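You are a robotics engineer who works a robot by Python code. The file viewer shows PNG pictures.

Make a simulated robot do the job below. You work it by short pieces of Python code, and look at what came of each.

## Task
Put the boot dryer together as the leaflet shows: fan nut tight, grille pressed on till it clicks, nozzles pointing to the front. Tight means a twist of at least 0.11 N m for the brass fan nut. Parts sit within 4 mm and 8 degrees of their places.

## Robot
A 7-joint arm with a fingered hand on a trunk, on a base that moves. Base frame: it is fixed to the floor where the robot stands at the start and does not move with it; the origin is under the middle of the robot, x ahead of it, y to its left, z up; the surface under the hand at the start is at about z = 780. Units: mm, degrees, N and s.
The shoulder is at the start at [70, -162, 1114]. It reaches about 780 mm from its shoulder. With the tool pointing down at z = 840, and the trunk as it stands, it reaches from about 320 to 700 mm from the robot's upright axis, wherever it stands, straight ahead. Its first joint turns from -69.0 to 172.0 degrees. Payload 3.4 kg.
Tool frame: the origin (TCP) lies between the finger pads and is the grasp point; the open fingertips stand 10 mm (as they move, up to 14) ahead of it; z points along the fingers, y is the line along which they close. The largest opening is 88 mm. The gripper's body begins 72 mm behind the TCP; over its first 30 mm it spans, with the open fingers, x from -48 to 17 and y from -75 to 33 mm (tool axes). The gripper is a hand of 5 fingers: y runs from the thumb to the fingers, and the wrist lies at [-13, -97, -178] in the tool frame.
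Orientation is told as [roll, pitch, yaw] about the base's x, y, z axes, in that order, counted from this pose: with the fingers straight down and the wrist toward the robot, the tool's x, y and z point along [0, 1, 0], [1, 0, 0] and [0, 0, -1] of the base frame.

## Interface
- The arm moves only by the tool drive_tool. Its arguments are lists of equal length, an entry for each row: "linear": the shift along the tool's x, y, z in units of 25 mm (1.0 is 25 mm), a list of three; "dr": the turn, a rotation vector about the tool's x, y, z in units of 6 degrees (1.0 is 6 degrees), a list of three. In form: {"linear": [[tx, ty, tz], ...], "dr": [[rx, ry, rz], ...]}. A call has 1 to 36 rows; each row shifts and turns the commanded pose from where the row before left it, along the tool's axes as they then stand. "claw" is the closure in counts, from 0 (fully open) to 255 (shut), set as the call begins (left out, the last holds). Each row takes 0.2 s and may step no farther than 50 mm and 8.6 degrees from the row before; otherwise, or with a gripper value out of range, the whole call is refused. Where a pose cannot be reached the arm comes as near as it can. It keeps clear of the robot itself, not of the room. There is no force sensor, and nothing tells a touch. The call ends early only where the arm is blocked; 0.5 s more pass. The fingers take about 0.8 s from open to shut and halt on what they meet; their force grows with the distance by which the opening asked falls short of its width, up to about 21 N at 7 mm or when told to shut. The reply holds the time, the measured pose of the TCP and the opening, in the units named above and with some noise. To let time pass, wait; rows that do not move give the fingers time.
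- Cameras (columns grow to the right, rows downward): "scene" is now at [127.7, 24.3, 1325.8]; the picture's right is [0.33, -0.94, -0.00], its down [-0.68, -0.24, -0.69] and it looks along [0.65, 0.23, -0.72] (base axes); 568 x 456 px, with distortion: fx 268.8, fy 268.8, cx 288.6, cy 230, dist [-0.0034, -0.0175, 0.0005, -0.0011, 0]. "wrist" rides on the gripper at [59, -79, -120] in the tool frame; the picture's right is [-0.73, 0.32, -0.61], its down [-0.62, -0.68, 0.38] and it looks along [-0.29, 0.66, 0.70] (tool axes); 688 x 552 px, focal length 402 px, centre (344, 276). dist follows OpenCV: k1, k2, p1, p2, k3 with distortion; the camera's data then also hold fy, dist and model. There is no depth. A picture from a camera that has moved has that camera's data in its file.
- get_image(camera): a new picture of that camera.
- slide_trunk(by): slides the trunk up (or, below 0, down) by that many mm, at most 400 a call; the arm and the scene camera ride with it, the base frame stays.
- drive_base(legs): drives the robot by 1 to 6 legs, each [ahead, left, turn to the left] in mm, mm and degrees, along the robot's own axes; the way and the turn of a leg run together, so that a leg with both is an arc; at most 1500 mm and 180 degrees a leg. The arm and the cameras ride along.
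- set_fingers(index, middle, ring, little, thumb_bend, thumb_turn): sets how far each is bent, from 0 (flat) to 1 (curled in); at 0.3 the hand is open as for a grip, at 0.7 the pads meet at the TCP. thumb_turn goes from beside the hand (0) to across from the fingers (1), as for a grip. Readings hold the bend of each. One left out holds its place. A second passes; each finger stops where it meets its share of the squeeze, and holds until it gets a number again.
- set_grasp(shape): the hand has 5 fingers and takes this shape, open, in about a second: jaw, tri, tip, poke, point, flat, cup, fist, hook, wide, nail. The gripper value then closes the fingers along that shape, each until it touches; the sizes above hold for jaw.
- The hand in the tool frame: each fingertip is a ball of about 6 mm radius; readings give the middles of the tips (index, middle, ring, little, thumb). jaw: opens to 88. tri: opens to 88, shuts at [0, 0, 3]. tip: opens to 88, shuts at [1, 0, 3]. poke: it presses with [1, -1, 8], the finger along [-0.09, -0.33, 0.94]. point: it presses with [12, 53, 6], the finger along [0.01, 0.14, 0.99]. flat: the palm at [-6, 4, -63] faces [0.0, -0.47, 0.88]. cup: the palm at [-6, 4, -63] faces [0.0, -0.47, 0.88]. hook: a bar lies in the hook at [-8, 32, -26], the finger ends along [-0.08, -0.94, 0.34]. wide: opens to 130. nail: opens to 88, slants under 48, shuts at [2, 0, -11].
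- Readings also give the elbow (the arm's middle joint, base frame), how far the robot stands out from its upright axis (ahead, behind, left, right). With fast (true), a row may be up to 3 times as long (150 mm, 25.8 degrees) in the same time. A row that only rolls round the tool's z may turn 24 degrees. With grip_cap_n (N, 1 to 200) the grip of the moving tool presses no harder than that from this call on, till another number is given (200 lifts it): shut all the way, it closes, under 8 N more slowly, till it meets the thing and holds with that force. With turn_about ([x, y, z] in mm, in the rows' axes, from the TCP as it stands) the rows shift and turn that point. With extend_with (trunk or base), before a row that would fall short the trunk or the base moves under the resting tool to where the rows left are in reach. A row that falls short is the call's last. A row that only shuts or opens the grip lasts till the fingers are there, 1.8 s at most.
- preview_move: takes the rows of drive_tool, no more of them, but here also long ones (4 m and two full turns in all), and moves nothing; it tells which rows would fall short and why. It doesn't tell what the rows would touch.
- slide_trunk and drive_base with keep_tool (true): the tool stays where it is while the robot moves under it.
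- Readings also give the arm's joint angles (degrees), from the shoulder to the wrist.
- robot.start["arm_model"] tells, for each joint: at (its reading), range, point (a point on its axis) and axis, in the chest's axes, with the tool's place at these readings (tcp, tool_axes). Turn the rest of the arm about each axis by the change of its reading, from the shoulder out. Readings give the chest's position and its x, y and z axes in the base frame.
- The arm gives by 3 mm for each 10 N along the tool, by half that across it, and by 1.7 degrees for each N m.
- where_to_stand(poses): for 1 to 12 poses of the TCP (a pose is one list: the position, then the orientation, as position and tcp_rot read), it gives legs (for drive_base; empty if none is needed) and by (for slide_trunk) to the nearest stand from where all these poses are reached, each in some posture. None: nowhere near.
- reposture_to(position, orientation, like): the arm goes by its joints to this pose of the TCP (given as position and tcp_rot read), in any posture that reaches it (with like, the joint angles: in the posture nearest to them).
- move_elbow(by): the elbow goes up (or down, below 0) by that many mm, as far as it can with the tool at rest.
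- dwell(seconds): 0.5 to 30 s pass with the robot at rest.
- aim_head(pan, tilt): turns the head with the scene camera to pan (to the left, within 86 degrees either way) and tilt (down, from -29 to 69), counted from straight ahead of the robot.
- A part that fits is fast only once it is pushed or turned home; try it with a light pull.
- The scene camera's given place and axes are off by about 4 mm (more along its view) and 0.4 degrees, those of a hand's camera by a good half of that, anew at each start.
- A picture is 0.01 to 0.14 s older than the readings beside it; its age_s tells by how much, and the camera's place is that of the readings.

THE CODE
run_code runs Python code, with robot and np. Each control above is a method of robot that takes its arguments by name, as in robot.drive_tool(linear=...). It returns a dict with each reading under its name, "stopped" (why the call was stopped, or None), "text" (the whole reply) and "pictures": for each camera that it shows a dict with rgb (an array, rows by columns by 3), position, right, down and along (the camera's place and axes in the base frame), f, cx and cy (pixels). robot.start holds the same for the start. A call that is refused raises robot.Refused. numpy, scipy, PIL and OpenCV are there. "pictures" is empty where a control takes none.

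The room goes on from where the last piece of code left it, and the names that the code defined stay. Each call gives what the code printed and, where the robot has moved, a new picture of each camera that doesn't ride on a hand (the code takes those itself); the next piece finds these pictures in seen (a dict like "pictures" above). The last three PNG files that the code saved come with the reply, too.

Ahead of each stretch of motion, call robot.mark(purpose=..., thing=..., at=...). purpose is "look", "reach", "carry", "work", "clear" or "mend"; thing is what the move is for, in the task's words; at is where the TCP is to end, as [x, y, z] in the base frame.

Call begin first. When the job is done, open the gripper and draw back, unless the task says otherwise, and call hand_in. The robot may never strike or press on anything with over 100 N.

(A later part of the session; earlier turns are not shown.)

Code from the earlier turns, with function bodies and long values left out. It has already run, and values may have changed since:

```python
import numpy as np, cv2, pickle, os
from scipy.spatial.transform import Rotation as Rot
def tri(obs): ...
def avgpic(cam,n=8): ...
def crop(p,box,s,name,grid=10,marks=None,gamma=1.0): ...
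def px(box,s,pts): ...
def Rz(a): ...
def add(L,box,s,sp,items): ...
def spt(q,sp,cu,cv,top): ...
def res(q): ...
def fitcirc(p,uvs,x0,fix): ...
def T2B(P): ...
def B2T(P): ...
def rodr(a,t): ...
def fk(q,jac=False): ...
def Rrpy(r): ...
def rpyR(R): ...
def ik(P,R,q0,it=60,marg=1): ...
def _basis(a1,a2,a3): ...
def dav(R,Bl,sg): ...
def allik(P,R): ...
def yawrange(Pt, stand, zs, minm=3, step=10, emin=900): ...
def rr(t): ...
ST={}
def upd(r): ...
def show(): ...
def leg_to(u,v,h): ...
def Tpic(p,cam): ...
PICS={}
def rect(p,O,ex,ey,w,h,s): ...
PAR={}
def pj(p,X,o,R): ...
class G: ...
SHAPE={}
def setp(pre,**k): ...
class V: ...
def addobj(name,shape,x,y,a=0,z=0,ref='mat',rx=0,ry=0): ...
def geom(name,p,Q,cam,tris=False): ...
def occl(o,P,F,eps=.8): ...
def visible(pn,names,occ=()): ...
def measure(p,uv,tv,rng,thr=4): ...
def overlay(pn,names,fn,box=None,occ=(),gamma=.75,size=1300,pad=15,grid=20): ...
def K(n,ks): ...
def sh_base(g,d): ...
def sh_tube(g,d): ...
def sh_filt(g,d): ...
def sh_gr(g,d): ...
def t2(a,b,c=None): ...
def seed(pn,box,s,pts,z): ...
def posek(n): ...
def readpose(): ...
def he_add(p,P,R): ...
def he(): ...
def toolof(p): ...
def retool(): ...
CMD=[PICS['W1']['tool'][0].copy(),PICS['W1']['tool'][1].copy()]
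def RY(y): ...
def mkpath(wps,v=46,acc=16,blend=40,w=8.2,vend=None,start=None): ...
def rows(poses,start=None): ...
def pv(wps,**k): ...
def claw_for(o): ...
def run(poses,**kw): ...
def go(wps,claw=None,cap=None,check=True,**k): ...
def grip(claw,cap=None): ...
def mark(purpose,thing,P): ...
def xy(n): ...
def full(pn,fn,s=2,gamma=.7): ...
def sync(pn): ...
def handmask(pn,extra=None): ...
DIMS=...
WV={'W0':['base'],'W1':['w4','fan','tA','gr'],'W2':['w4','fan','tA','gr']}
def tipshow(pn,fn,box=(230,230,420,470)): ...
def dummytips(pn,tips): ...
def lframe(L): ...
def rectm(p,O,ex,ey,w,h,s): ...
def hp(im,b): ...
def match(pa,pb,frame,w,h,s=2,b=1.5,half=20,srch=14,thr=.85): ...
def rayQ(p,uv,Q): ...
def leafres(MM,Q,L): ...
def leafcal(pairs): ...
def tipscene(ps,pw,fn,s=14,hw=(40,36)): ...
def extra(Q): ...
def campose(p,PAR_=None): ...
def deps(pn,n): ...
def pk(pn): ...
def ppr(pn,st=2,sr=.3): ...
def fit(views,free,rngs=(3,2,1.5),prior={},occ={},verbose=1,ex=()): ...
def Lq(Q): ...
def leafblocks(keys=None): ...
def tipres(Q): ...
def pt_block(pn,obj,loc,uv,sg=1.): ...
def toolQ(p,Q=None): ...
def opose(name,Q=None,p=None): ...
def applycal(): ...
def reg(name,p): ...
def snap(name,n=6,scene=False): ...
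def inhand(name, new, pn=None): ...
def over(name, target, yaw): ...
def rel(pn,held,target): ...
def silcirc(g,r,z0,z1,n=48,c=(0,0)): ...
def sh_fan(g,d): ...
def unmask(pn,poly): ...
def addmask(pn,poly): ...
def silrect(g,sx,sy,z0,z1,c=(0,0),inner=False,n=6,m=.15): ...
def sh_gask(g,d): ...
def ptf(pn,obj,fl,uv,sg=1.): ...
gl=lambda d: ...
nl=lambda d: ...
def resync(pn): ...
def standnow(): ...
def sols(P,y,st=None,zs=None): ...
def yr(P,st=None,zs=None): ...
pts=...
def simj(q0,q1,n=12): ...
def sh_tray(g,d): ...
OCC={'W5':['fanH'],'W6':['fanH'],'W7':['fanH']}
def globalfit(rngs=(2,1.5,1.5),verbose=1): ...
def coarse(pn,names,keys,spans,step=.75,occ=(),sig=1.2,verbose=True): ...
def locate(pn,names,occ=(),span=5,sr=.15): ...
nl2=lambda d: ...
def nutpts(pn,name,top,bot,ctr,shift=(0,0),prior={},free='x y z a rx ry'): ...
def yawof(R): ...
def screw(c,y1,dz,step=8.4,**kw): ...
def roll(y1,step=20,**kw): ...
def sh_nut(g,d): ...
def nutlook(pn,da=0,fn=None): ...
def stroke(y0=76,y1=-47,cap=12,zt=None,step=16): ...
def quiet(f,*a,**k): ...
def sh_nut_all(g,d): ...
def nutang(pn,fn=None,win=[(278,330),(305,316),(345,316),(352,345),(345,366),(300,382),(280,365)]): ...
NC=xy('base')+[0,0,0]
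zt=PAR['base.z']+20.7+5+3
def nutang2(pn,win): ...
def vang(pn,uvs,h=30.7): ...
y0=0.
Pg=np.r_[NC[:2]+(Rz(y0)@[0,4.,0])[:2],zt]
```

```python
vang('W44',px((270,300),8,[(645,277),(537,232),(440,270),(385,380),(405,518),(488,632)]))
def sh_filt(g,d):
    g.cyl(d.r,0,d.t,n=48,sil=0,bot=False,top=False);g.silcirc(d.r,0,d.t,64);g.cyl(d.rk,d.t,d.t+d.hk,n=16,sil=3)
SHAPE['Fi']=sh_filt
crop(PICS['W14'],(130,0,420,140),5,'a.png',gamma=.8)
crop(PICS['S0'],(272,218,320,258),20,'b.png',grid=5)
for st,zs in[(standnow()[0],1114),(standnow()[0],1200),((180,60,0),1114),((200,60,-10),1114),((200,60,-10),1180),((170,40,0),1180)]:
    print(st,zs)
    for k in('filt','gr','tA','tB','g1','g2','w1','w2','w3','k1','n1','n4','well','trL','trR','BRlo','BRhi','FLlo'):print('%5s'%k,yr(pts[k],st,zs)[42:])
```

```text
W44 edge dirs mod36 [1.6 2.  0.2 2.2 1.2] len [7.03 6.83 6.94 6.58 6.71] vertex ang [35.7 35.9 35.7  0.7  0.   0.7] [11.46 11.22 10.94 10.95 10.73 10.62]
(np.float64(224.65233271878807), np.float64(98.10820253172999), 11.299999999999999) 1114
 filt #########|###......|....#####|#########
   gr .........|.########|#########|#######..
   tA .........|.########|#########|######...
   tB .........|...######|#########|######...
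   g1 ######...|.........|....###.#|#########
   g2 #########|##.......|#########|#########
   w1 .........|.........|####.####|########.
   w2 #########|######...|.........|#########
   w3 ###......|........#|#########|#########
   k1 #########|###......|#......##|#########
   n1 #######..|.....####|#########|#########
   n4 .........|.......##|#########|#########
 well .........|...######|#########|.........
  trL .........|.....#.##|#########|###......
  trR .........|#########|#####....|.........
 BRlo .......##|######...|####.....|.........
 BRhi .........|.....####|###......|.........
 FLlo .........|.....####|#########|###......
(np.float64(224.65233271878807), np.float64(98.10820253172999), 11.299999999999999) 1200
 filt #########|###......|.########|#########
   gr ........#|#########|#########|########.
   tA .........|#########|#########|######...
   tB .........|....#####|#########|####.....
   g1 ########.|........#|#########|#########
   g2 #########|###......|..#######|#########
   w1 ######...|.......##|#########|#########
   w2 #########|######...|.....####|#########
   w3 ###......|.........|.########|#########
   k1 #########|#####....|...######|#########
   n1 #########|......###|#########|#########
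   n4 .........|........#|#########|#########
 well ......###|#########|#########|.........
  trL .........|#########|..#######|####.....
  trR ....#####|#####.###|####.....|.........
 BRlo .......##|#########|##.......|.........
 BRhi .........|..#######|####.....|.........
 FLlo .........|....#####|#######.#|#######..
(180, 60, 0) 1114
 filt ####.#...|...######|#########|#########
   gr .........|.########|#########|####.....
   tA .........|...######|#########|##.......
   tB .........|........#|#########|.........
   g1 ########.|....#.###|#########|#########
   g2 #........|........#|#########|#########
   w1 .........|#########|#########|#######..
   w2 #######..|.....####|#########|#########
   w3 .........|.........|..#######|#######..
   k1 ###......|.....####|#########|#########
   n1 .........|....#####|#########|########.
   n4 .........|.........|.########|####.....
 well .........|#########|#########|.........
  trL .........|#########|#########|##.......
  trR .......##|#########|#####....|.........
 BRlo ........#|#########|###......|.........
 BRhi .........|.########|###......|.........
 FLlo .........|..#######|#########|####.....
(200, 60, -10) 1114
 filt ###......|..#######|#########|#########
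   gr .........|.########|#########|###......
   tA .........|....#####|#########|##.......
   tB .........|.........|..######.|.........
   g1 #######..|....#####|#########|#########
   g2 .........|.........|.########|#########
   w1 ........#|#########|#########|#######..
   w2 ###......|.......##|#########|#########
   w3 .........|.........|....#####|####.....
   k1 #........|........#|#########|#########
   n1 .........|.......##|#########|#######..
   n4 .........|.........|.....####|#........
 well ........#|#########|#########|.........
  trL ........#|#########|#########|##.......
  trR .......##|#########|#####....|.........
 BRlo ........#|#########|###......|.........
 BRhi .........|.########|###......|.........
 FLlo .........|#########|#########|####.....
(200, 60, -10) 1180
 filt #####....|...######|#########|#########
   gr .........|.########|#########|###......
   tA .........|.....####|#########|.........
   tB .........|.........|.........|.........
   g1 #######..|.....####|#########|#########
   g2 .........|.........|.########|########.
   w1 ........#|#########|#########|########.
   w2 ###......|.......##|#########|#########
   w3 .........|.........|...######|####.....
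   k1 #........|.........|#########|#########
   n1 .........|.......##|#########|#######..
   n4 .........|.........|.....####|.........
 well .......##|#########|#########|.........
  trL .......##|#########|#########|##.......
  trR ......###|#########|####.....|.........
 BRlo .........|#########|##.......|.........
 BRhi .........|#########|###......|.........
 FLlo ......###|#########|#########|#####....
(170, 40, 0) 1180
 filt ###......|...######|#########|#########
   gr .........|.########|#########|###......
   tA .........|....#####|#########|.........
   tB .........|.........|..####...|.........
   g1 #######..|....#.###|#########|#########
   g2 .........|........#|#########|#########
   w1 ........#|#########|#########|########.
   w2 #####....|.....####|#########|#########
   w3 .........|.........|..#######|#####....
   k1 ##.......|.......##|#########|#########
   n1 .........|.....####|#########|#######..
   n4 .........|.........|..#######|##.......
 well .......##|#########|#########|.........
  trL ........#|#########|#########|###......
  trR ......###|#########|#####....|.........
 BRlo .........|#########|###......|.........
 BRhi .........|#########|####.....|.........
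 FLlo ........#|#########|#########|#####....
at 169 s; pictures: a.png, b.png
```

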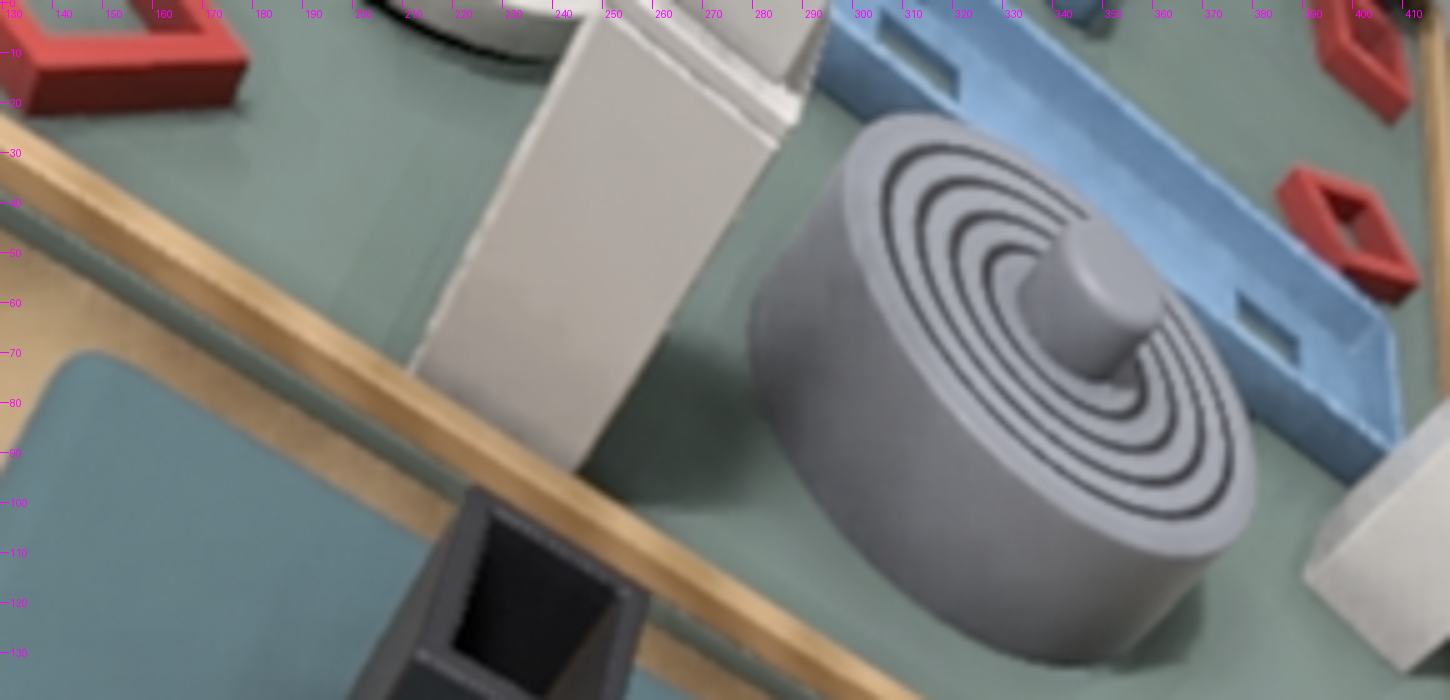

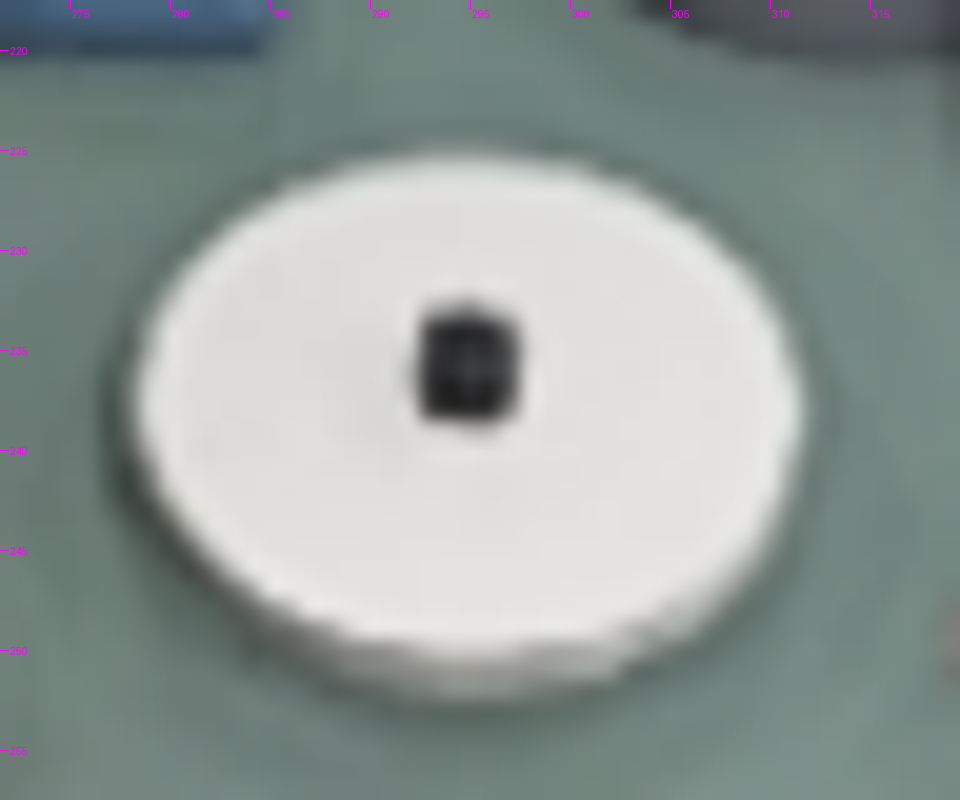

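```python
print(ST['shape'],ST['bend'])
fit({'S0':['filt'],'S1':['filt'],'W10s':['filt'],'W14s':['filt']},K('filt','x y z')+K('Fi','r t hk rk'),rngs=(2,1.5,1.5),prior={'filt.z':(3,3)})
Pf=xy('filt')+[0,0,PAR['Fi.t']+11];print(Pf)
yw=68
wp=[(CMD[0]+[0,0,50],None),(np.array([650,-150,925]),20),(Pf+[0,-10,100],yw),(Pf+[0,0,45],yw)]
pv(wp+[(Pf,yw)],blend=40)
```

```text
tri [0.53, 0.55, 0.95, 0.96, 0.62, 1.0]
 [filt] x=601.81(1.1) y=23.74(0.3) z=5.55(2.1) [Fi] r=43.06(0.5) t=5.72(2.3) hk=7.23(1.9) rk=6.58(0.4)
S0/filt n95 0.28 | S1/filt n94 0.12 | W10s/filt n94 0.14 | W14s/filt n94 0.14
[601.81  23.74 808.98]
19 rows: every row is in reach
fingertips at the last pose, as now bent (base frame): [[578.0, 189.0, 803.0], [594.0, 184.0, 802.0], [601.0, 154.0, 853.0], [610.0, 152.0, 858.0], [579.0, 141.0, 803.0]]
at 169 s; pictures: scene
```

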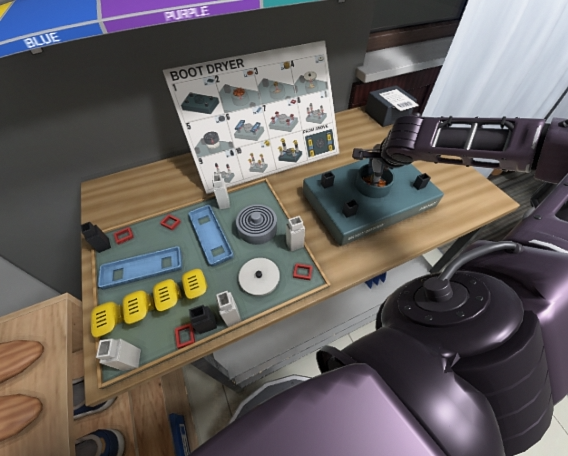

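```python
resync('W44');CMD[0]=CMD[0]-[.5,1.5,0]
wp=[(CMD[0]+[0,0,50],None),(np.array([650,-150,925]),20),(Pf+[0,-10,105],yw),(Pf+[0,0,55],yw)]
mark('reach','filter',Pf)
go(wp,blend=40,claw=claw_for(26))
snap('W45',scene=True);print(ST['fingertips'],B2T(ST['elbow']))
overlay('W45',['filt','w2','k1','g2','w3','tA','tB','gr'],'a.png',box=(0,0,688,552),size=1400)
```

```text
W45 t 173.2 tcp [602.04  22.42 859.83] rpy [ 0.16  0.17 68.08] err [ 0.23 -1.33 -4.15] [-0.1   0.22  0.08] readerr [ 1.86 -0.3  -4.68] open 27.7 q [44.6, 71.9, -58.4, 136.3, 69.8, -54.3, 4.3]
[[7.4, 19.4, 3.4], [-7.8, 18.8, 2.6], [-21.4, -6.0, -46.7], [-30.1, -7.1, -51.5], [0.2, -19.7, 2.3]] [ 472.56 -307.69 1044.9 ]
at 173 s; pictures: scene, a.png
```

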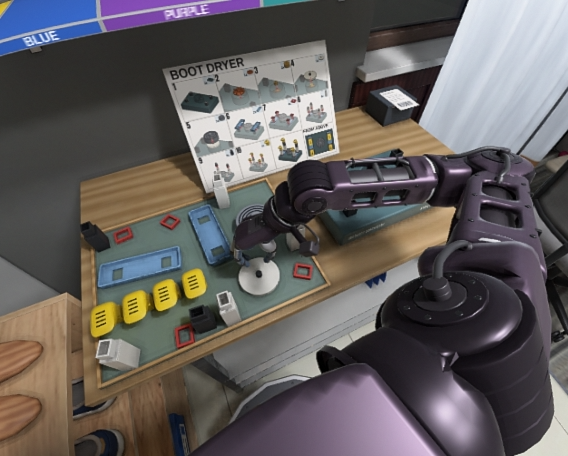

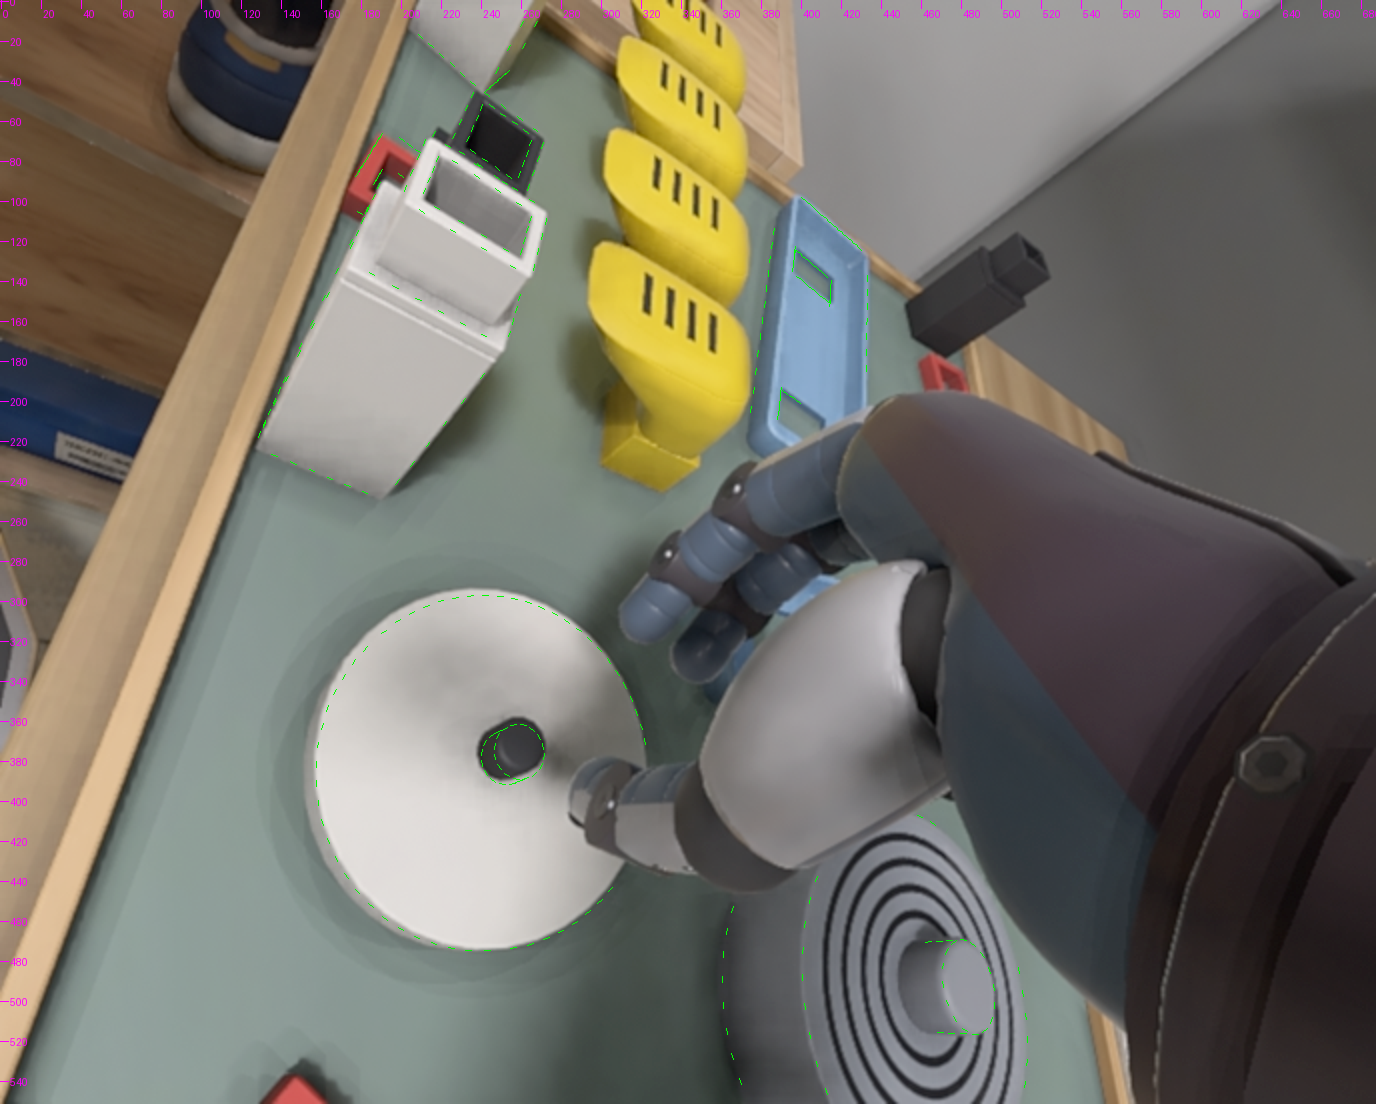

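```python
print(B2T(ST['chest position']))
locate('W45',['w2','k1','tB','gr','k2'],span=4,occ=['w3'])
def sh_filt(g,d):
    g.cyl(d.r,0,d.t,n=64,sil=0,bot=True,top=True);g.cyl(d.rk,d.t,d.t+d.hk,n=24,sil=0,bot=False,top=False);g.silcirc(d.rk,d.t,d.t+d.hk,24)
SHAPE['Fi']=sh_filt
setp('Fi',t=8,hk=9,rk=6.5,r=43.3);setp('filt',z=4)
coarse('W45',['filt'],K('filt','x y'),[4,4],step=.5)
PICS['W14']['mask'][:]=PICS['W14']['mask']
WV['W45']=['w2','k1','tB','gr','k2','filt','g2'];WV['W14']=['base','gr','w4','w1','g1','tA','filt','g3'];OCC['W14']=['nutH']
DIMS=list(dict.fromkeys(DIMS+['filt.z','Fi.rk']))
globalfit((3,2,1.5,1.5),verbose=1)
overlay('W45',['filt'],'a.png',size=1000)
overlay('W14',['gr','w4','w1','g1','tA','filt','g3'],'b.png',occ=['base'])
```

```text
[ 223.07   98.79 1118.  ]
coarse W45 [ 0.5   0.5  -0.25] 5.26
 [W45] tx=-0.20 ty=0.46 tz=0.85 rx=-0.17 ry=0.05 rz=-0.09
W45/w2 n76 0.37 | W45/k1 n32 0.26 | W45/tB n62 0.39 | W45/gr n31 0.51 | W45/k2 n69 0.43
  tool-cmd [-0.01 -1.36 -3.53] rpy [ 0.15  0.35 68.  ]
coarse W45 [-2.  0.] 6.16
 [wrist] tx=2.02(0.8) ty=-0.31(0.6) tz=-4.86(1.1) rx=-0.12 ry=0.33 rz=-0.01 [scene] tx=0.52(1.2) ty=1.18(1.2) tz=-0.89(1.5) rx=-0.06 ry=0.16 rz=0.11 [tip] z=1.32(1.2) [lf] u0=896.71(1.3) sl=30.11 ya=-0.98 [W0] tx=-0.59(0.6) ty=-0.01(0.6) tz=0.43(0.5) rx=0.04 ry=0.03 rz=0.01 [W1] tx=-0.46(0.5) ty=-0.43(0.4) tz=0.48(0.5) rx=-0.03 ry=0.11 rz=0.02 [W2] tx=0.86(0.4) ty=-0.96(0.4) tz=0.52(0.4) rx=-0.04 ry=-0.05 rz=0.05 [W3b] tx=-0.78(0.4) ty=0.40(0.4) tz=-0.32(0.4) rx=0.01 ry=-0.05 rz=-0.01 [W4] tx=-0.50(0.4) ty=0.34(0.4) tz=0.01(0.4) rx=-0.03 ry=0.02 rz=0.01 [W5] tx=1.35(0.5) ty=-0.45(0.5) tz=-0.52(0.4) rx=-0.02 ry=-0.03 rz=0.02 [W6] tx=0.49(0.5) ty=0.89(0.5) tz=-0.04(0.4) rx=-0.02 ry=-0.06 rz=-0.02 [W7] tx=-0.02(0.5) ty=0.92(0.5) tz=0.17(0.4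) rx=-0.02 ry=-0.06 rz=0.03 [W10] tx=-1.06(0.6) ty=-0.05(0.6) tz=-0.79(0.4) rx=0.02 ry=-0.05 rz=-0.02 [W11] tx=0.45(0.7) ty=-0.47(0.7) tz=-0.60(0.5) rx=-0.08 ry=0.01 rz=-0.03 [W45] tx=0.58(0.5) ty=0.52(0.6) tz=0.45(0.4) rx=-0.09 ry=0.03 rz=-0.07 [W14] tx=-0.41(0.6) ty=-0.65(0.8) tz=0.24(0.4) rx=0.03 ry=0.05 rz=-0.03 [S0] tx=-0.01(0.7) ty=-0.26(0.8) tz=-0.37(0.8) rx=0.03 ry=-0.01 rz=-0.01 [S1] tx=0.18(0.7) ty=0.14(0.8) tz=0.22(0.8) rx=0.01 ry=0.01 rz=-0.02 [W2s] tx=-0.08(0.7) ty=0.07(0.8) tz=0.13(0.8) rx=-0.02 ry=0.02 rz=0.02 [base] x=694.58(0.6) y=-326.25(0.6) a=-0.08 [fan] x=826.88(0.6) y=-40.99(0.5) [filt] x=599.81(0.6) y=24.12(0.5) [g1] x=572.21(0.5) y=-66.90(0.5) a=-35.55(0.8) [g2] x=546.34(0.7) y=199.00(0.8) a=84.81(0.7) [g3] x=834.45(0.8) y=170.71(0.6) a=-53.20(0.3) [g4] x=841.59(0.8) y=279.91(0.7) a=6.58 [gr] x=729.20(0.6) y=-21.54(0.4) [k1] x=550.65(0.7) y=153.05(0.6) a=-4.55(0.6) [k2] x=836.19(0.9) y=327.56(0.8) a=-85.12(0.3) [nut] x=856.14(0.8) y=232.65(0.7) [tA] x=756.81(0.7) y=90.11(0.5) a=3.10 [tB] x=731.42(0.8) y=253.04(0.7) a=82.08 [w1] x=645.25(0.6) y=-83.30(0.5) a=-5.01(0.7) [w2] x=544.75(0.6) y=103.26(0.6) a=86.68(0.3) [w3] x=546.15(0.9) y=295.72(0.9) a=73.18(1.8) [w4] x=840.26(0.7) y=29.54(0.5) a=77.81 [base] z=835.01(1.4) [mat] z=786.64(1.4) [nut] a=69.73(0.4) [B] du=52.01 dv=105.03 h=32.93 hw=35.40 ro=43.99 ri=39.63 su=19.62 sv=25.61 [Wt] h=74.79 hp=16.90 su=27.02 sv=33.30 pu=20.33 pv=26.11 t=3.07 [Kt] h=54.09 [Tr] su=166.78(0.5) sv=55.35 iu=23.33 iv=28.09 du=51.80 h=14.18 [Fi] r=43.31 t=8.69(0.3) hk=10.29(0.3) [Gr] r=48.43 h=32.62 hk=14.92 rk=11.78 [F] r=31.01 h=19.42 rh=8.93 ri=3.52 [filt] z=4.86(0.3) [Fi] rk=6.45 [Gk] su=30.86 sv=36.82 iu=21.57 iv=27.55 h=8.92 [N] r=10.97 h=10.16 [Kt] su=26.46 sv=32.46 hp=17.55 pu=19.67 pv=25.57 [B] t=2.82
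W0/base n371 0.18 | W1/w4 n61 0.24 | W1/fan n117 0.19 | W1/tA n30 0.13 | W1/gr n18 0.18 | W2/w4 n69 0.11 | W2/fan n104 0.16 | W2/tA n10 0.17 | W2/gr n15 0.09 | W3b/fan n76 0.14 | W3b/w4 n66 0.18 | W3b/gr n14 0.18 | W3b/tA n10 0.04 | W4/w4 n66 0.15 | W4/gr n14 0.17 | W4/tA n10 0.12 | W5/base n183 0.18 | W6/base n198 0.18 | W7/base n190 0.21 | W10/k2 n53 0.08 | W10/g4 n54 0.14 | W10/g3 n40 0.20 | W10/nut n71 0.19 | W11/k2 n70 0.17 | W11/g4 n72 0.12 | W11/g3 n59 0.22 | W11/nut n98 0.20 | W11/tB n47 0.16 | W45/w2 n76 0.24 | W45/k1 n31 0.19 | W45/tB n62 0.19 | W45/gr n36 0.30 | W45/k2 n67 0.31 | W45/filt n101 0.12 | W45/g2 n14 0.11 | W14/base n146 0.23 | W14/gr n90 0.25 | W14/w4 n73 0.34 | W14/w1 n25 0.37 | W14/g1 n28 0.17 | W14/tA n34 0.63 | W14/filt n8 0.27 | W14/g3 n47 0.42
at 173 s; pictures: a.png, b.png
```

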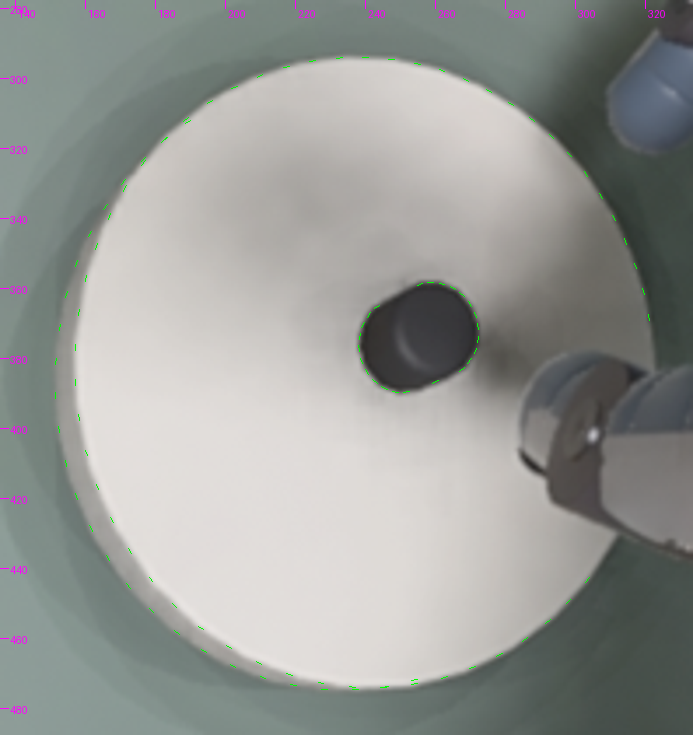

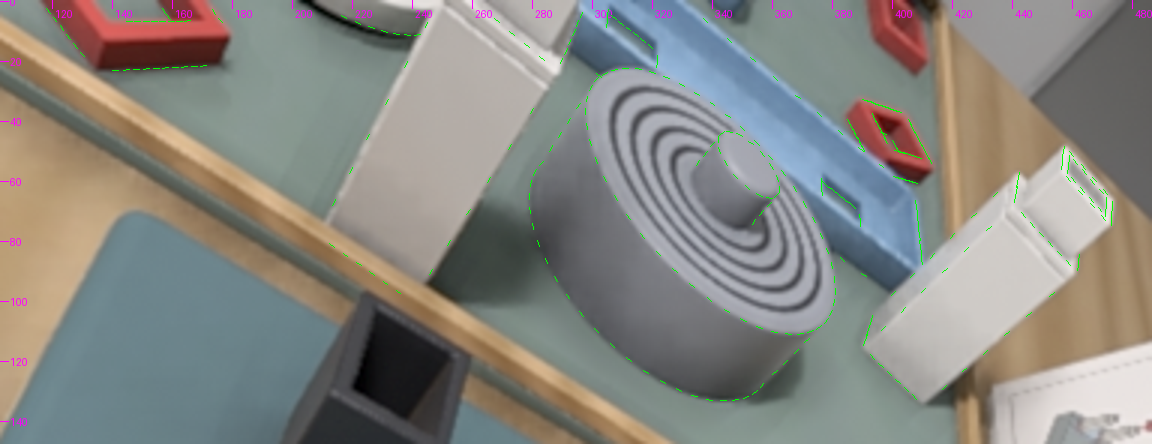

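```python
resync('W45')
Pf=xy('filt')+[0,0,PAR['Fi.t']+10.6]
go([(Pf+[0,0,22],yw),(Pf,yw)],acc=10,vend=5,blend=10)
snap('W46');locate('W46',['filt','w2','gr','tB'],span=4);print(B2T(ST['chest position']))
overlay('W46',['filt'],'a.png',size=900)
```

```text
W46 t 174.9 tcp [600.06  24.63 812.86] rpy [ 0.1   0.2  67.97] err [0.25 0.51 2.07] [-0.14  0.17 -0.03] readerr [-0.49  1.38  1.11] open 27.7 q [38.1, 69.7, -61.7, 132.9, 61.4, -49.0, 3.9]
coarse W46 [-0.25 -0.25 -0.25] 5.38
 [W46] tx=-0.42 ty=0.05 tz=-0.07 rx=-0.03 ry=0.10 rz=0.00
W46/filt n83 0.14 | W46/w2 n59 0.55 | W46/gr n14 0.27 | W46/tB n46 0.17
  tool-cmd [-0.38  0.51  1.83] rpy [ 0.18  0.26 67.98]
[ 223.07   98.79 1118.  ]
at 175 s; pictures: scene, a.png
```

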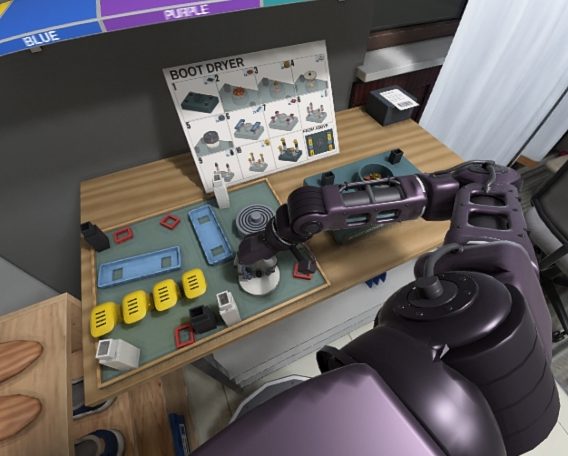

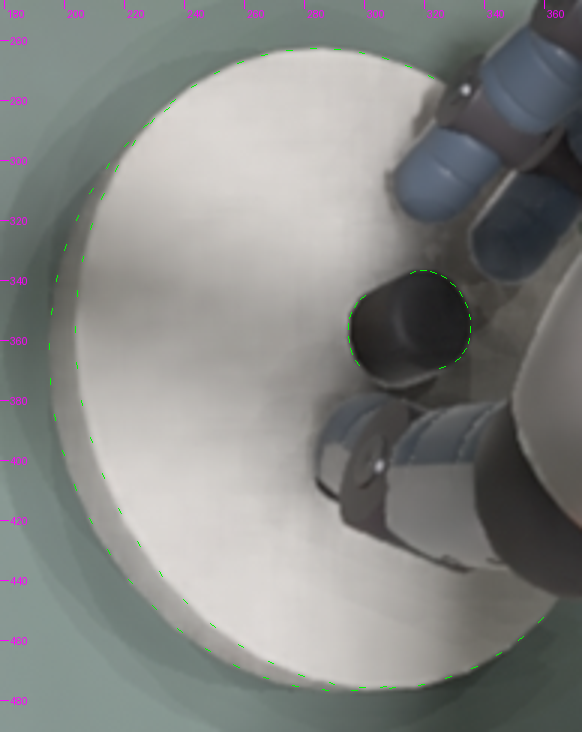

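```python
def close(cap,n=7):
    r=run([(CMD[0].copy(),CMD[1].copy())]*n,claw=255,grip_cap_n=cap);print('closed t',ST['time'],ST['opening'],[ST['fingertips'][i] for i in(0,1,4)]);return r
run([(CMD[0]+[0.3,-.4,-1.6],CMD[1])])
close(10)
snap('W47');locate('W47',['w2','gr','tB'],span=3)
inhand('filt','filtH','W47')
coarse('W47',['filtH'],K('filtH','x y'),[4,4],step=.5)
fit({'W47':['filtH']},K('filtH','x y z rx ry'),rngs=(3,2,1.5),prior={'filtH.z':(PAR['filtH.z'],.5),'filtH.rx':(0,2),'filtH.ry':(0,2)})
overlay('W47',['filtH'],'a.png',size=900)
```

```text
closed t 177.9 6.6 [[7.6, 6.1, 3.7], [-7.3, 4.8, 2.5], [-0.5, -12.6, 2.5]]
W47 t 177.9 tcp [600.14  22.53 811.91] rpy [ 0.08  0.11 67.98] err [ 0.03 -1.19  2.71] [-0.07  0.11 -0.02] readerr [-0.97  0.59  2.21] open 6.6 q [37.9, 69.9, -61.7, 132.7, 61.5, -48.5, 3.5]
coarse W47 [-0.75  0.75 -0.75] 5.06
 [W47] tx=-0.82 ty=0.96 tz=-0.15 rx=-0.04 ry=0.11 rz=-0.04
W47/w2 n59 0.42 | W47/gr n16 0.78 | W47/tB n48 0.16
  tool-cmd [-0.98 -0.36  2.37] rpy [ 0.16  0.18 67.94]
filtH [  1.03  -0.4  -20.06] -67.93759359177258
coarse W47 [-3.5 -0.5] 5.93
 [filtH] x=-2.53 y=-0.77 z=-19.95 rx=0.00(0.3) ry=-0.03
W47/filtH n69 0.16
at 178 s; pictures: scene, a.png
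```

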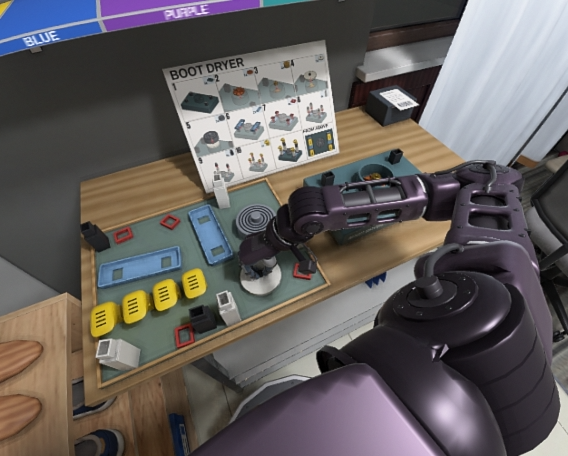

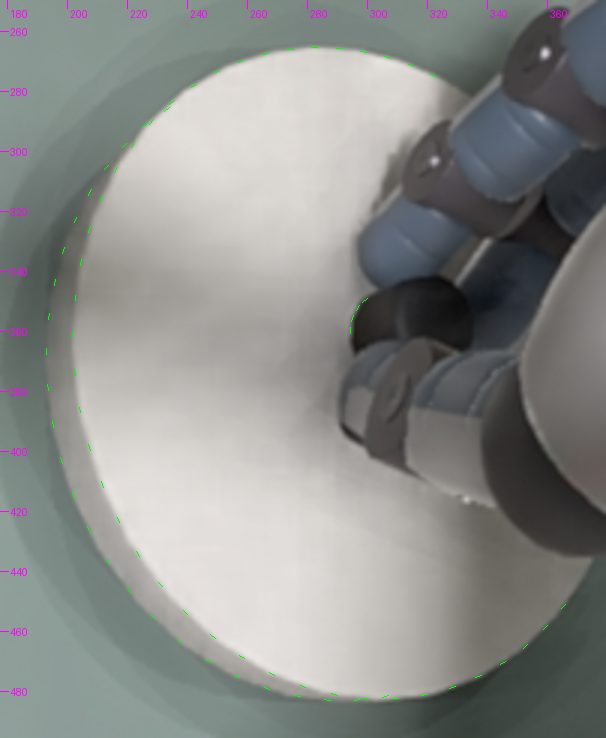

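```python
CMD[0]=CMD[0]+[-.6,0,1.5]
yw=55
RIM=xy('base')+[0,0,PAR['B.hw']]
Tg=over('filtH',RIM+[0,0,13],yw)
mark('carry','filter',Tg-[0,0,13])
wp=[(np.r_[CMD[0][:2],935],None),(np.r_[Tg[:2],935],yw),(Tg,yw)]
pv(wp,blend=35);go(wp,blend=35)
snap('W48',scene=True);print(ST['fingertips'])
fit({'W48':['filtH']},K('filtH','x y z rx ry'),rngs=(4,3,2,1.5),prior={'filtH.z':(PAR['filtH.z'],1),'filtH.rx':(0,3),'filtH.ry':(0,3)})
locate('W48',['base','gr','w4'],occ=['filtH'])
print(rel('W48','filtH',RIM))
overlay('W48',['filtH','base','gr','w4'],'a.png',size=1300)
```

```text
14 rows: every row is in reach
fingertips at the last pose, as now bent (base frame): [[748.0, -145.0, 901.0], [762.0, -151.0, 901.0], [769.0, -166.0, 954.0], [777.0, -170.0, 959.0], [747.0, -165.0, 902.0]]
W48 t 181.2 tcp [ 695.72 -322.96  904.16] rpy [ 0.11 -0.1  55.18] err [0.32 0.78 0.79] [0.14 0.03 0.18] readerr [0.6  0.33 1.04] open 4.9 q [49.7, 92.9, -59.6, 74.2, 130.1, -66.5, -73.0]
[[7.9, 5.8, 4.9], [-7.3, 4.8, 2.5], [-20.6, -4.8, -55.0], [-30.5, -4.5, -58.6], [0.0, -11.8, 2.5]]
 [filtH] x=-2.47 y=-0.93 z=-20.35 rx=-0.09(0.3) ry=2.59
W48/filtH n72 0.12
coarse W48 [ 0.25 -1.25  1.  ] 4.94
 [W48] tx=0.26 ty=-0.99 tz=0.67 rx=0.03 ry=-0.06 rz=-0.04
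W48/base n163 0.21 | W48/gr n78 0.28 | W48/w4 n62 0.21
  tool-cmd [ 0.73 -0.23  1.58] rpy [ 0.08 -0.15 55.14]
[ -0.91   0.21 -14.17]
at 181 s; pictures: scene, a.png
```

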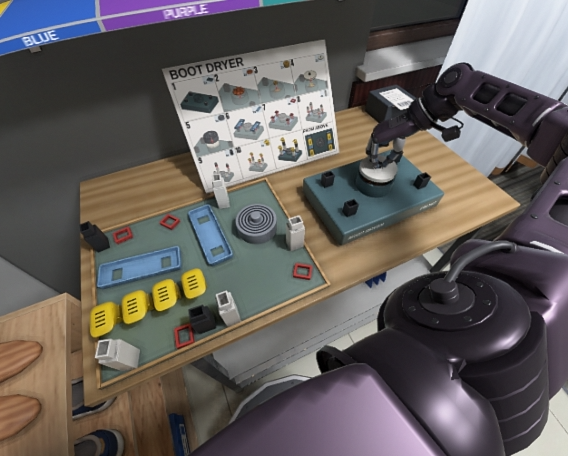

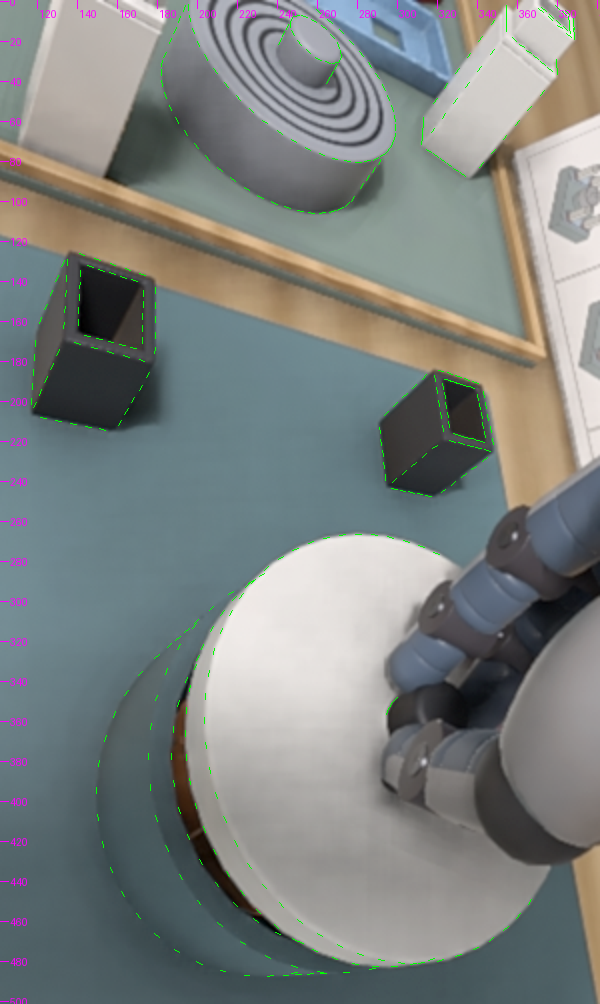

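```python
def goal(pn,held,t,a=None,level=1.):
    # command pose that brings the held part's origin to t (level, and at yaw a mod 180 if given)
    R,t0=opose(held,None,PICS[pn]);z=R[:,2];ax=np.cross(z,[0,0,1.]);D=Rot.from_rotvec(ax*level).as_matrix()
    if a is not None:
        x=(D@R)[:,0];da=(a-np.degrees(np.arctan2(x[1],x[0]))+90)%180-90;D=Rz(da)@D
    Pc,Rc=PICS[pn]['cmd'];Pt,Rt=PICS[pn]['tool']
    Pn=np.array(t)+D@(Pt-t0)
    return Pc+(Pn-Pt),D@Rc
P,R=goal('W48','filtH',RIM);print(P-CMD[0],rpyR(R))
go([(P+[0,0,7],R),(P+[0,0,-2.5],R)],acc=4,v=6,vend=3,blend=1)
snap('W49');print(ST['fingertips'])
fit({'W49':['filtH']},K('filtH','x y z rx ry'),rngs=(4,3,2,1.5),prior={'filtH.z':(PAR['filtH.z'],1),'filtH.rx':(0,3),'filtH.ry':(0,3)})
locate('W49',['base','gr','w4'],occ=['filtH'])
print(rel('W49','filtH',RIM),Rot.from_matrix(opose('filtH',None,PICS['W49'])[0]).as_euler('xyz',degrees=True))
overlay('W49',['filtH','base'],'a.png',box=(140,230,420,500))
```

```text
[ -1.4   -0.51 -14.08] [ 0.02 -2.43 55.  ]
W49 t 182.4 tcp [ 694.03 -323.16  890.22] rpy [-0.3  -2.51 54.79] err [0.03 1.08 3.44] [-0.12 -0.31 -0.23] readerr [0.46 2.13 3.92] open 3.9 q [47.9, 93.5, -62.6, 73.9, 135.9, -62.6, -77.9]
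[[8.1, 4.3, 3.5], [-6.7, 6.3, 3.5], [-21.3, -4.1, -55.3], [-30.5, -4.5, -58.6], [0.5, -12.6, 1.8]]
 [filtH] x=-2.87 y=-0.53 z=-20.30 rx=0.61 ry=2.58
W49/filtH n70 0.12
coarse W49 [ 0.25 -1.25  1.  ] 5.04
 [W49] tx=0.14 ty=-1.04 tz=1.25 rx=0.04 ry=0.05 rz=-0.13
W49/base n159 0.16 | W49/gr n75 0.29 | W49/w4 n61 0.35
  tool-cmd [ 0.15 -0.1   4.63] rpy [-0.24 -2.51 54.65]
[ 1.07  0.05 -0.59] [  0.07   0.37 -13.28]
at 182 s; pictures: scene, a.png
```

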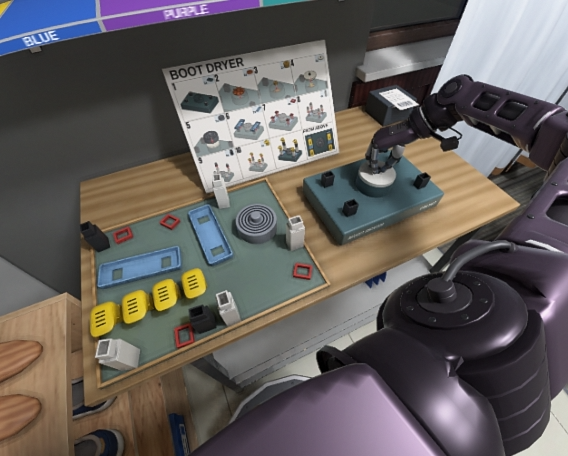

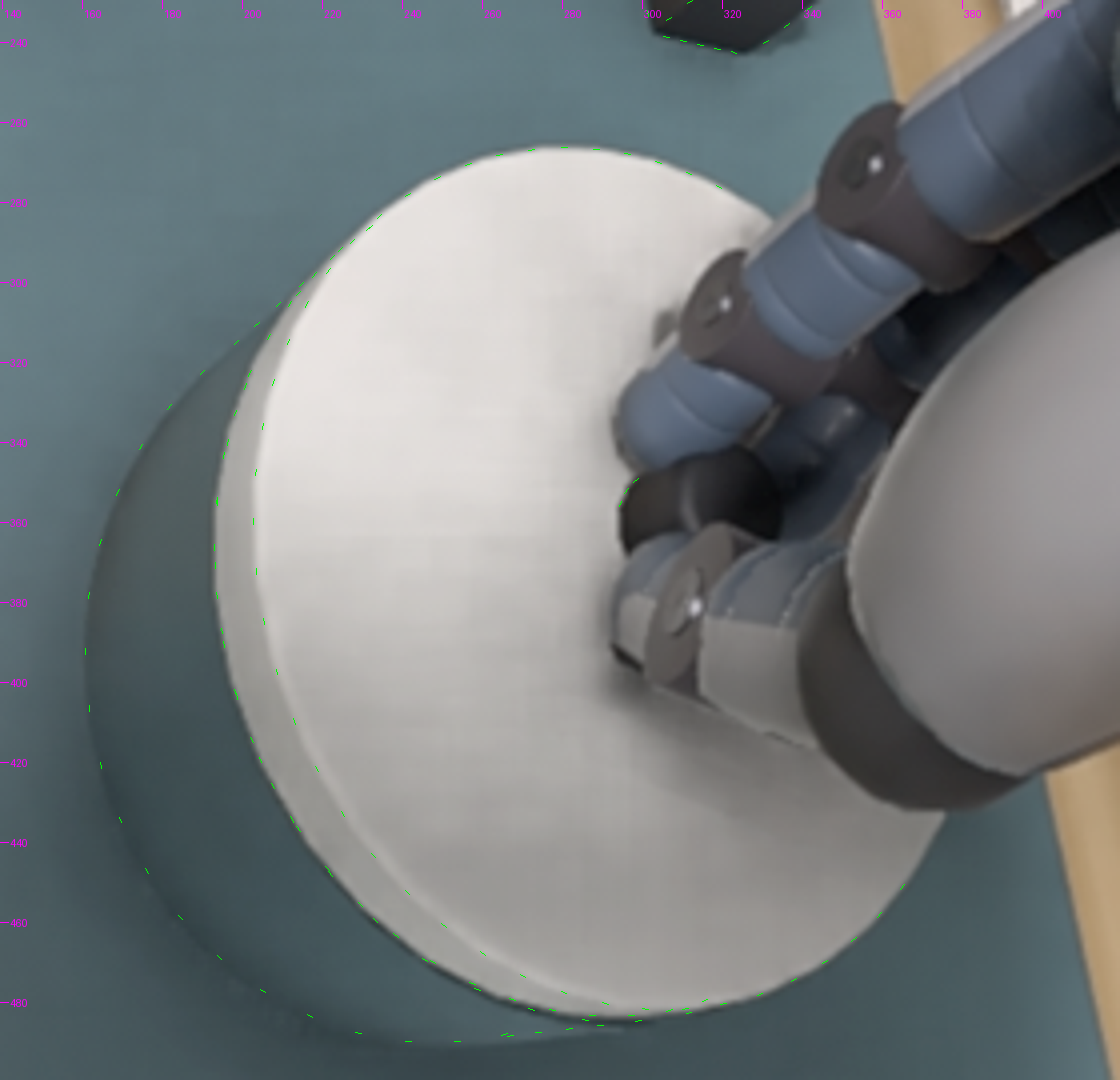

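```python
mark('work','filter',CMD[0]+[0,0,5])
run([(CMD[0]+[0.5,0,3],CMD[1]),(CMD[0]+[1,0,5.5],CMD[1])])
snap('W50')
fit({'W50':['filtH']},K('filtH','x y z rx ry'),rngs=(4,3,2,1.5),prior={'filtH.z':(PAR['filtH.z'],1),'filtH.rx':(0,3),'filtH.ry':(0,3)})
locate('W50',['base','gr','w4'],occ=['filtH'])
print(rel('W50','filtH',RIM),Rot.from_matrix(opose('filtH',None,PICS['W50'])[0]).as_euler('xyz',degrees=True))
```

```text
W50 t 183.2 tcp [ 695.56 -324.24  892.3 ] rpy [-0.14 -2.4  54.77] err [0.56 0.   0.02] [-0.12 -0.12 -0.24] readerr [0.38 0.37 0.12] open 3.9 q [48.1, 93.4, -62.2, 73.8, 135.4, -63.2, -77.3]
 [filtH] x=-3.10 y=-0.49 z=-20.65 rx=0.66 ry=3.65
W50/filtH n71 0.12
coarse W50 [-0.5   0.25  0.25] 5.06
 [W50] tx=-0.71 ty=0.26 tz=0.08 rx=0.01 ry=0.04 rz=-0.05
W50/base n154 0.19 | W50/gr n75 0.27 | W50/w4 n63 0.23
  tool-cmd [-0.19  0.19  0.04] rpy [-0.11 -2.39 54.72]
[ 0.63 -0.06 -1.14] [ -0.97   0.98 -13.22]
at 183 s; pictures: scene
```

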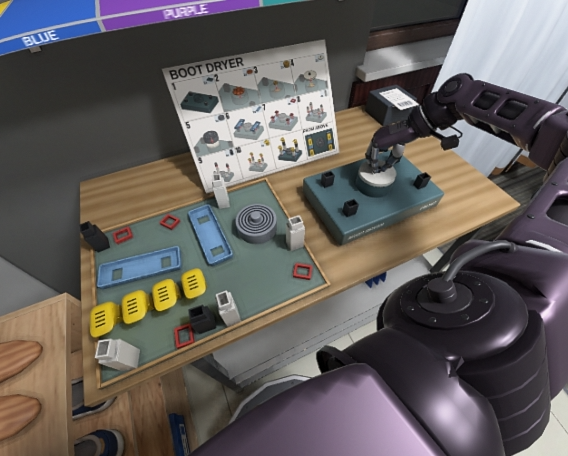

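```python
go([(CMD[0]+[.3,0,-6],None)],acc=3,v=3)
mark('clear','filter',CMD[0]+[0,0,40])
go([(CMD[0]+[0,0,3.5],None)],claw=claw_for(32),cap=200)
run([(CMD[0].copy(),CMD[1].copy())]*2)
snap('W51');print(ST['fingertips']);locate('W51',['base','gr','w4'],occ=['filtH'])
addobj('filtS','Fi',0,0,0,PAR['B.hw'],ref='base')
fit({'W51':['filtS']},K('filtS','x y z rx ry'),rngs=(4,3,2,1.5),prior={'filtS.z':(35.4,1),'filtS.rx':(0,3),'filtS.ry':(0,3)})
Pg=xy('gr')+[0,0,PAR['Gr.h']+11.2];yw=35
resync('W51')
wp=[(CMD[0]+[0,0,35],55),(np.r_[Pg[:2]+[-5,-25],925],yw),(Pg+[0,0,45],yw)]
mark('reach','grille',Pg)
pv(wp+[(Pg,yw)],blend=35);go(wp,blend=35,claw=claw_for(36))
snap('W52');print(ST['fingertips']);locate('W52',['gr','w4','tA'])
overlay('W52',['gr','w4','tA','g3'],'a.png',box=(0,0,688,552),size=1400)
```

```text
W51 t 185.8 tcp [ 694.91 -324.37  891.58] rpy [-0.22 -2.18 54.73] err [-0.39 -0.13  1.81] [-0.34 -0.05 -0.28] readerr [-0.12  0.83  0.72] open 38.6 q [47.9, 93.2, -62.1, 73.7, 135.2, -63.1, -77.3]
[[7.6, 22.4, 4.0], [-7.2, 22.1, 3.2], [-21.5, -6.0, -46.2], [-30.2, -8.1, -53.3], [0.5, -31.3, 2.3]]
coarse W51 [-0.5  -0.5   0.25] 5.01
 [W51] tx=-0.40 ty=-0.14 tz=0.09 rx=0.00 ry=0.05 rz=-0.05
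W51/base n145 0.19 | W51/gr n67 0.28 | W51/w4 n57 0.22
  tool-cmd [-0.87 -0.35  1.81] rpy [-0.17 -2.15 54.67]
 [filtS] x=-0.01 y=0.74 z=35.65 rx=-0.12 ry=-0.22(0.3)
W51/filtS n84 0.14
12 rows: every row is in reach
fingertips at the last pose, as now bent (base frame): [[725.0, 171.0, 824.0], [736.0, 161.0, 825.0], [727.0, 131.0, 876.0], [733.0, 125.0, 881.0], [697.0, 129.0, 825.0]]
W52 t 188.9 tcp [731.45 -19.75 873.81] rpy [-0.11  0.1  34.97] err [ 2.25  1.79 -1.65] [-0.15  0.02 -0.03] readerr [ 1.09  0.83 -2.76] open 34.6 q [50.6, 66.4, -55.9, 118.3, 59.9, -60.9, 26.3]
[[7.0, 23.4, 3.6], [-6.9, 23.0, 3.9], [-21.5, -6.0, -46.2], [-30.0, -7.1, -52.2], [0.7, -24.9, 3.1]]
coarse W52 [-1.25 -2.    0.25] 5.33
 [W52] tx=-0.97 ty=-1.73(0.3) tz=0.74 rx=-0.10 ry=0.13 rz=-0.04
W52/gr n71 0.28 | W52/w4 n16 0.24 | W52/tA n80 0.19
  tool-cmd [ 1.01 -0.22 -1.13] rpy [-0.12  0.27 34.93]
at 189 s; pictures: scene, a.png
```

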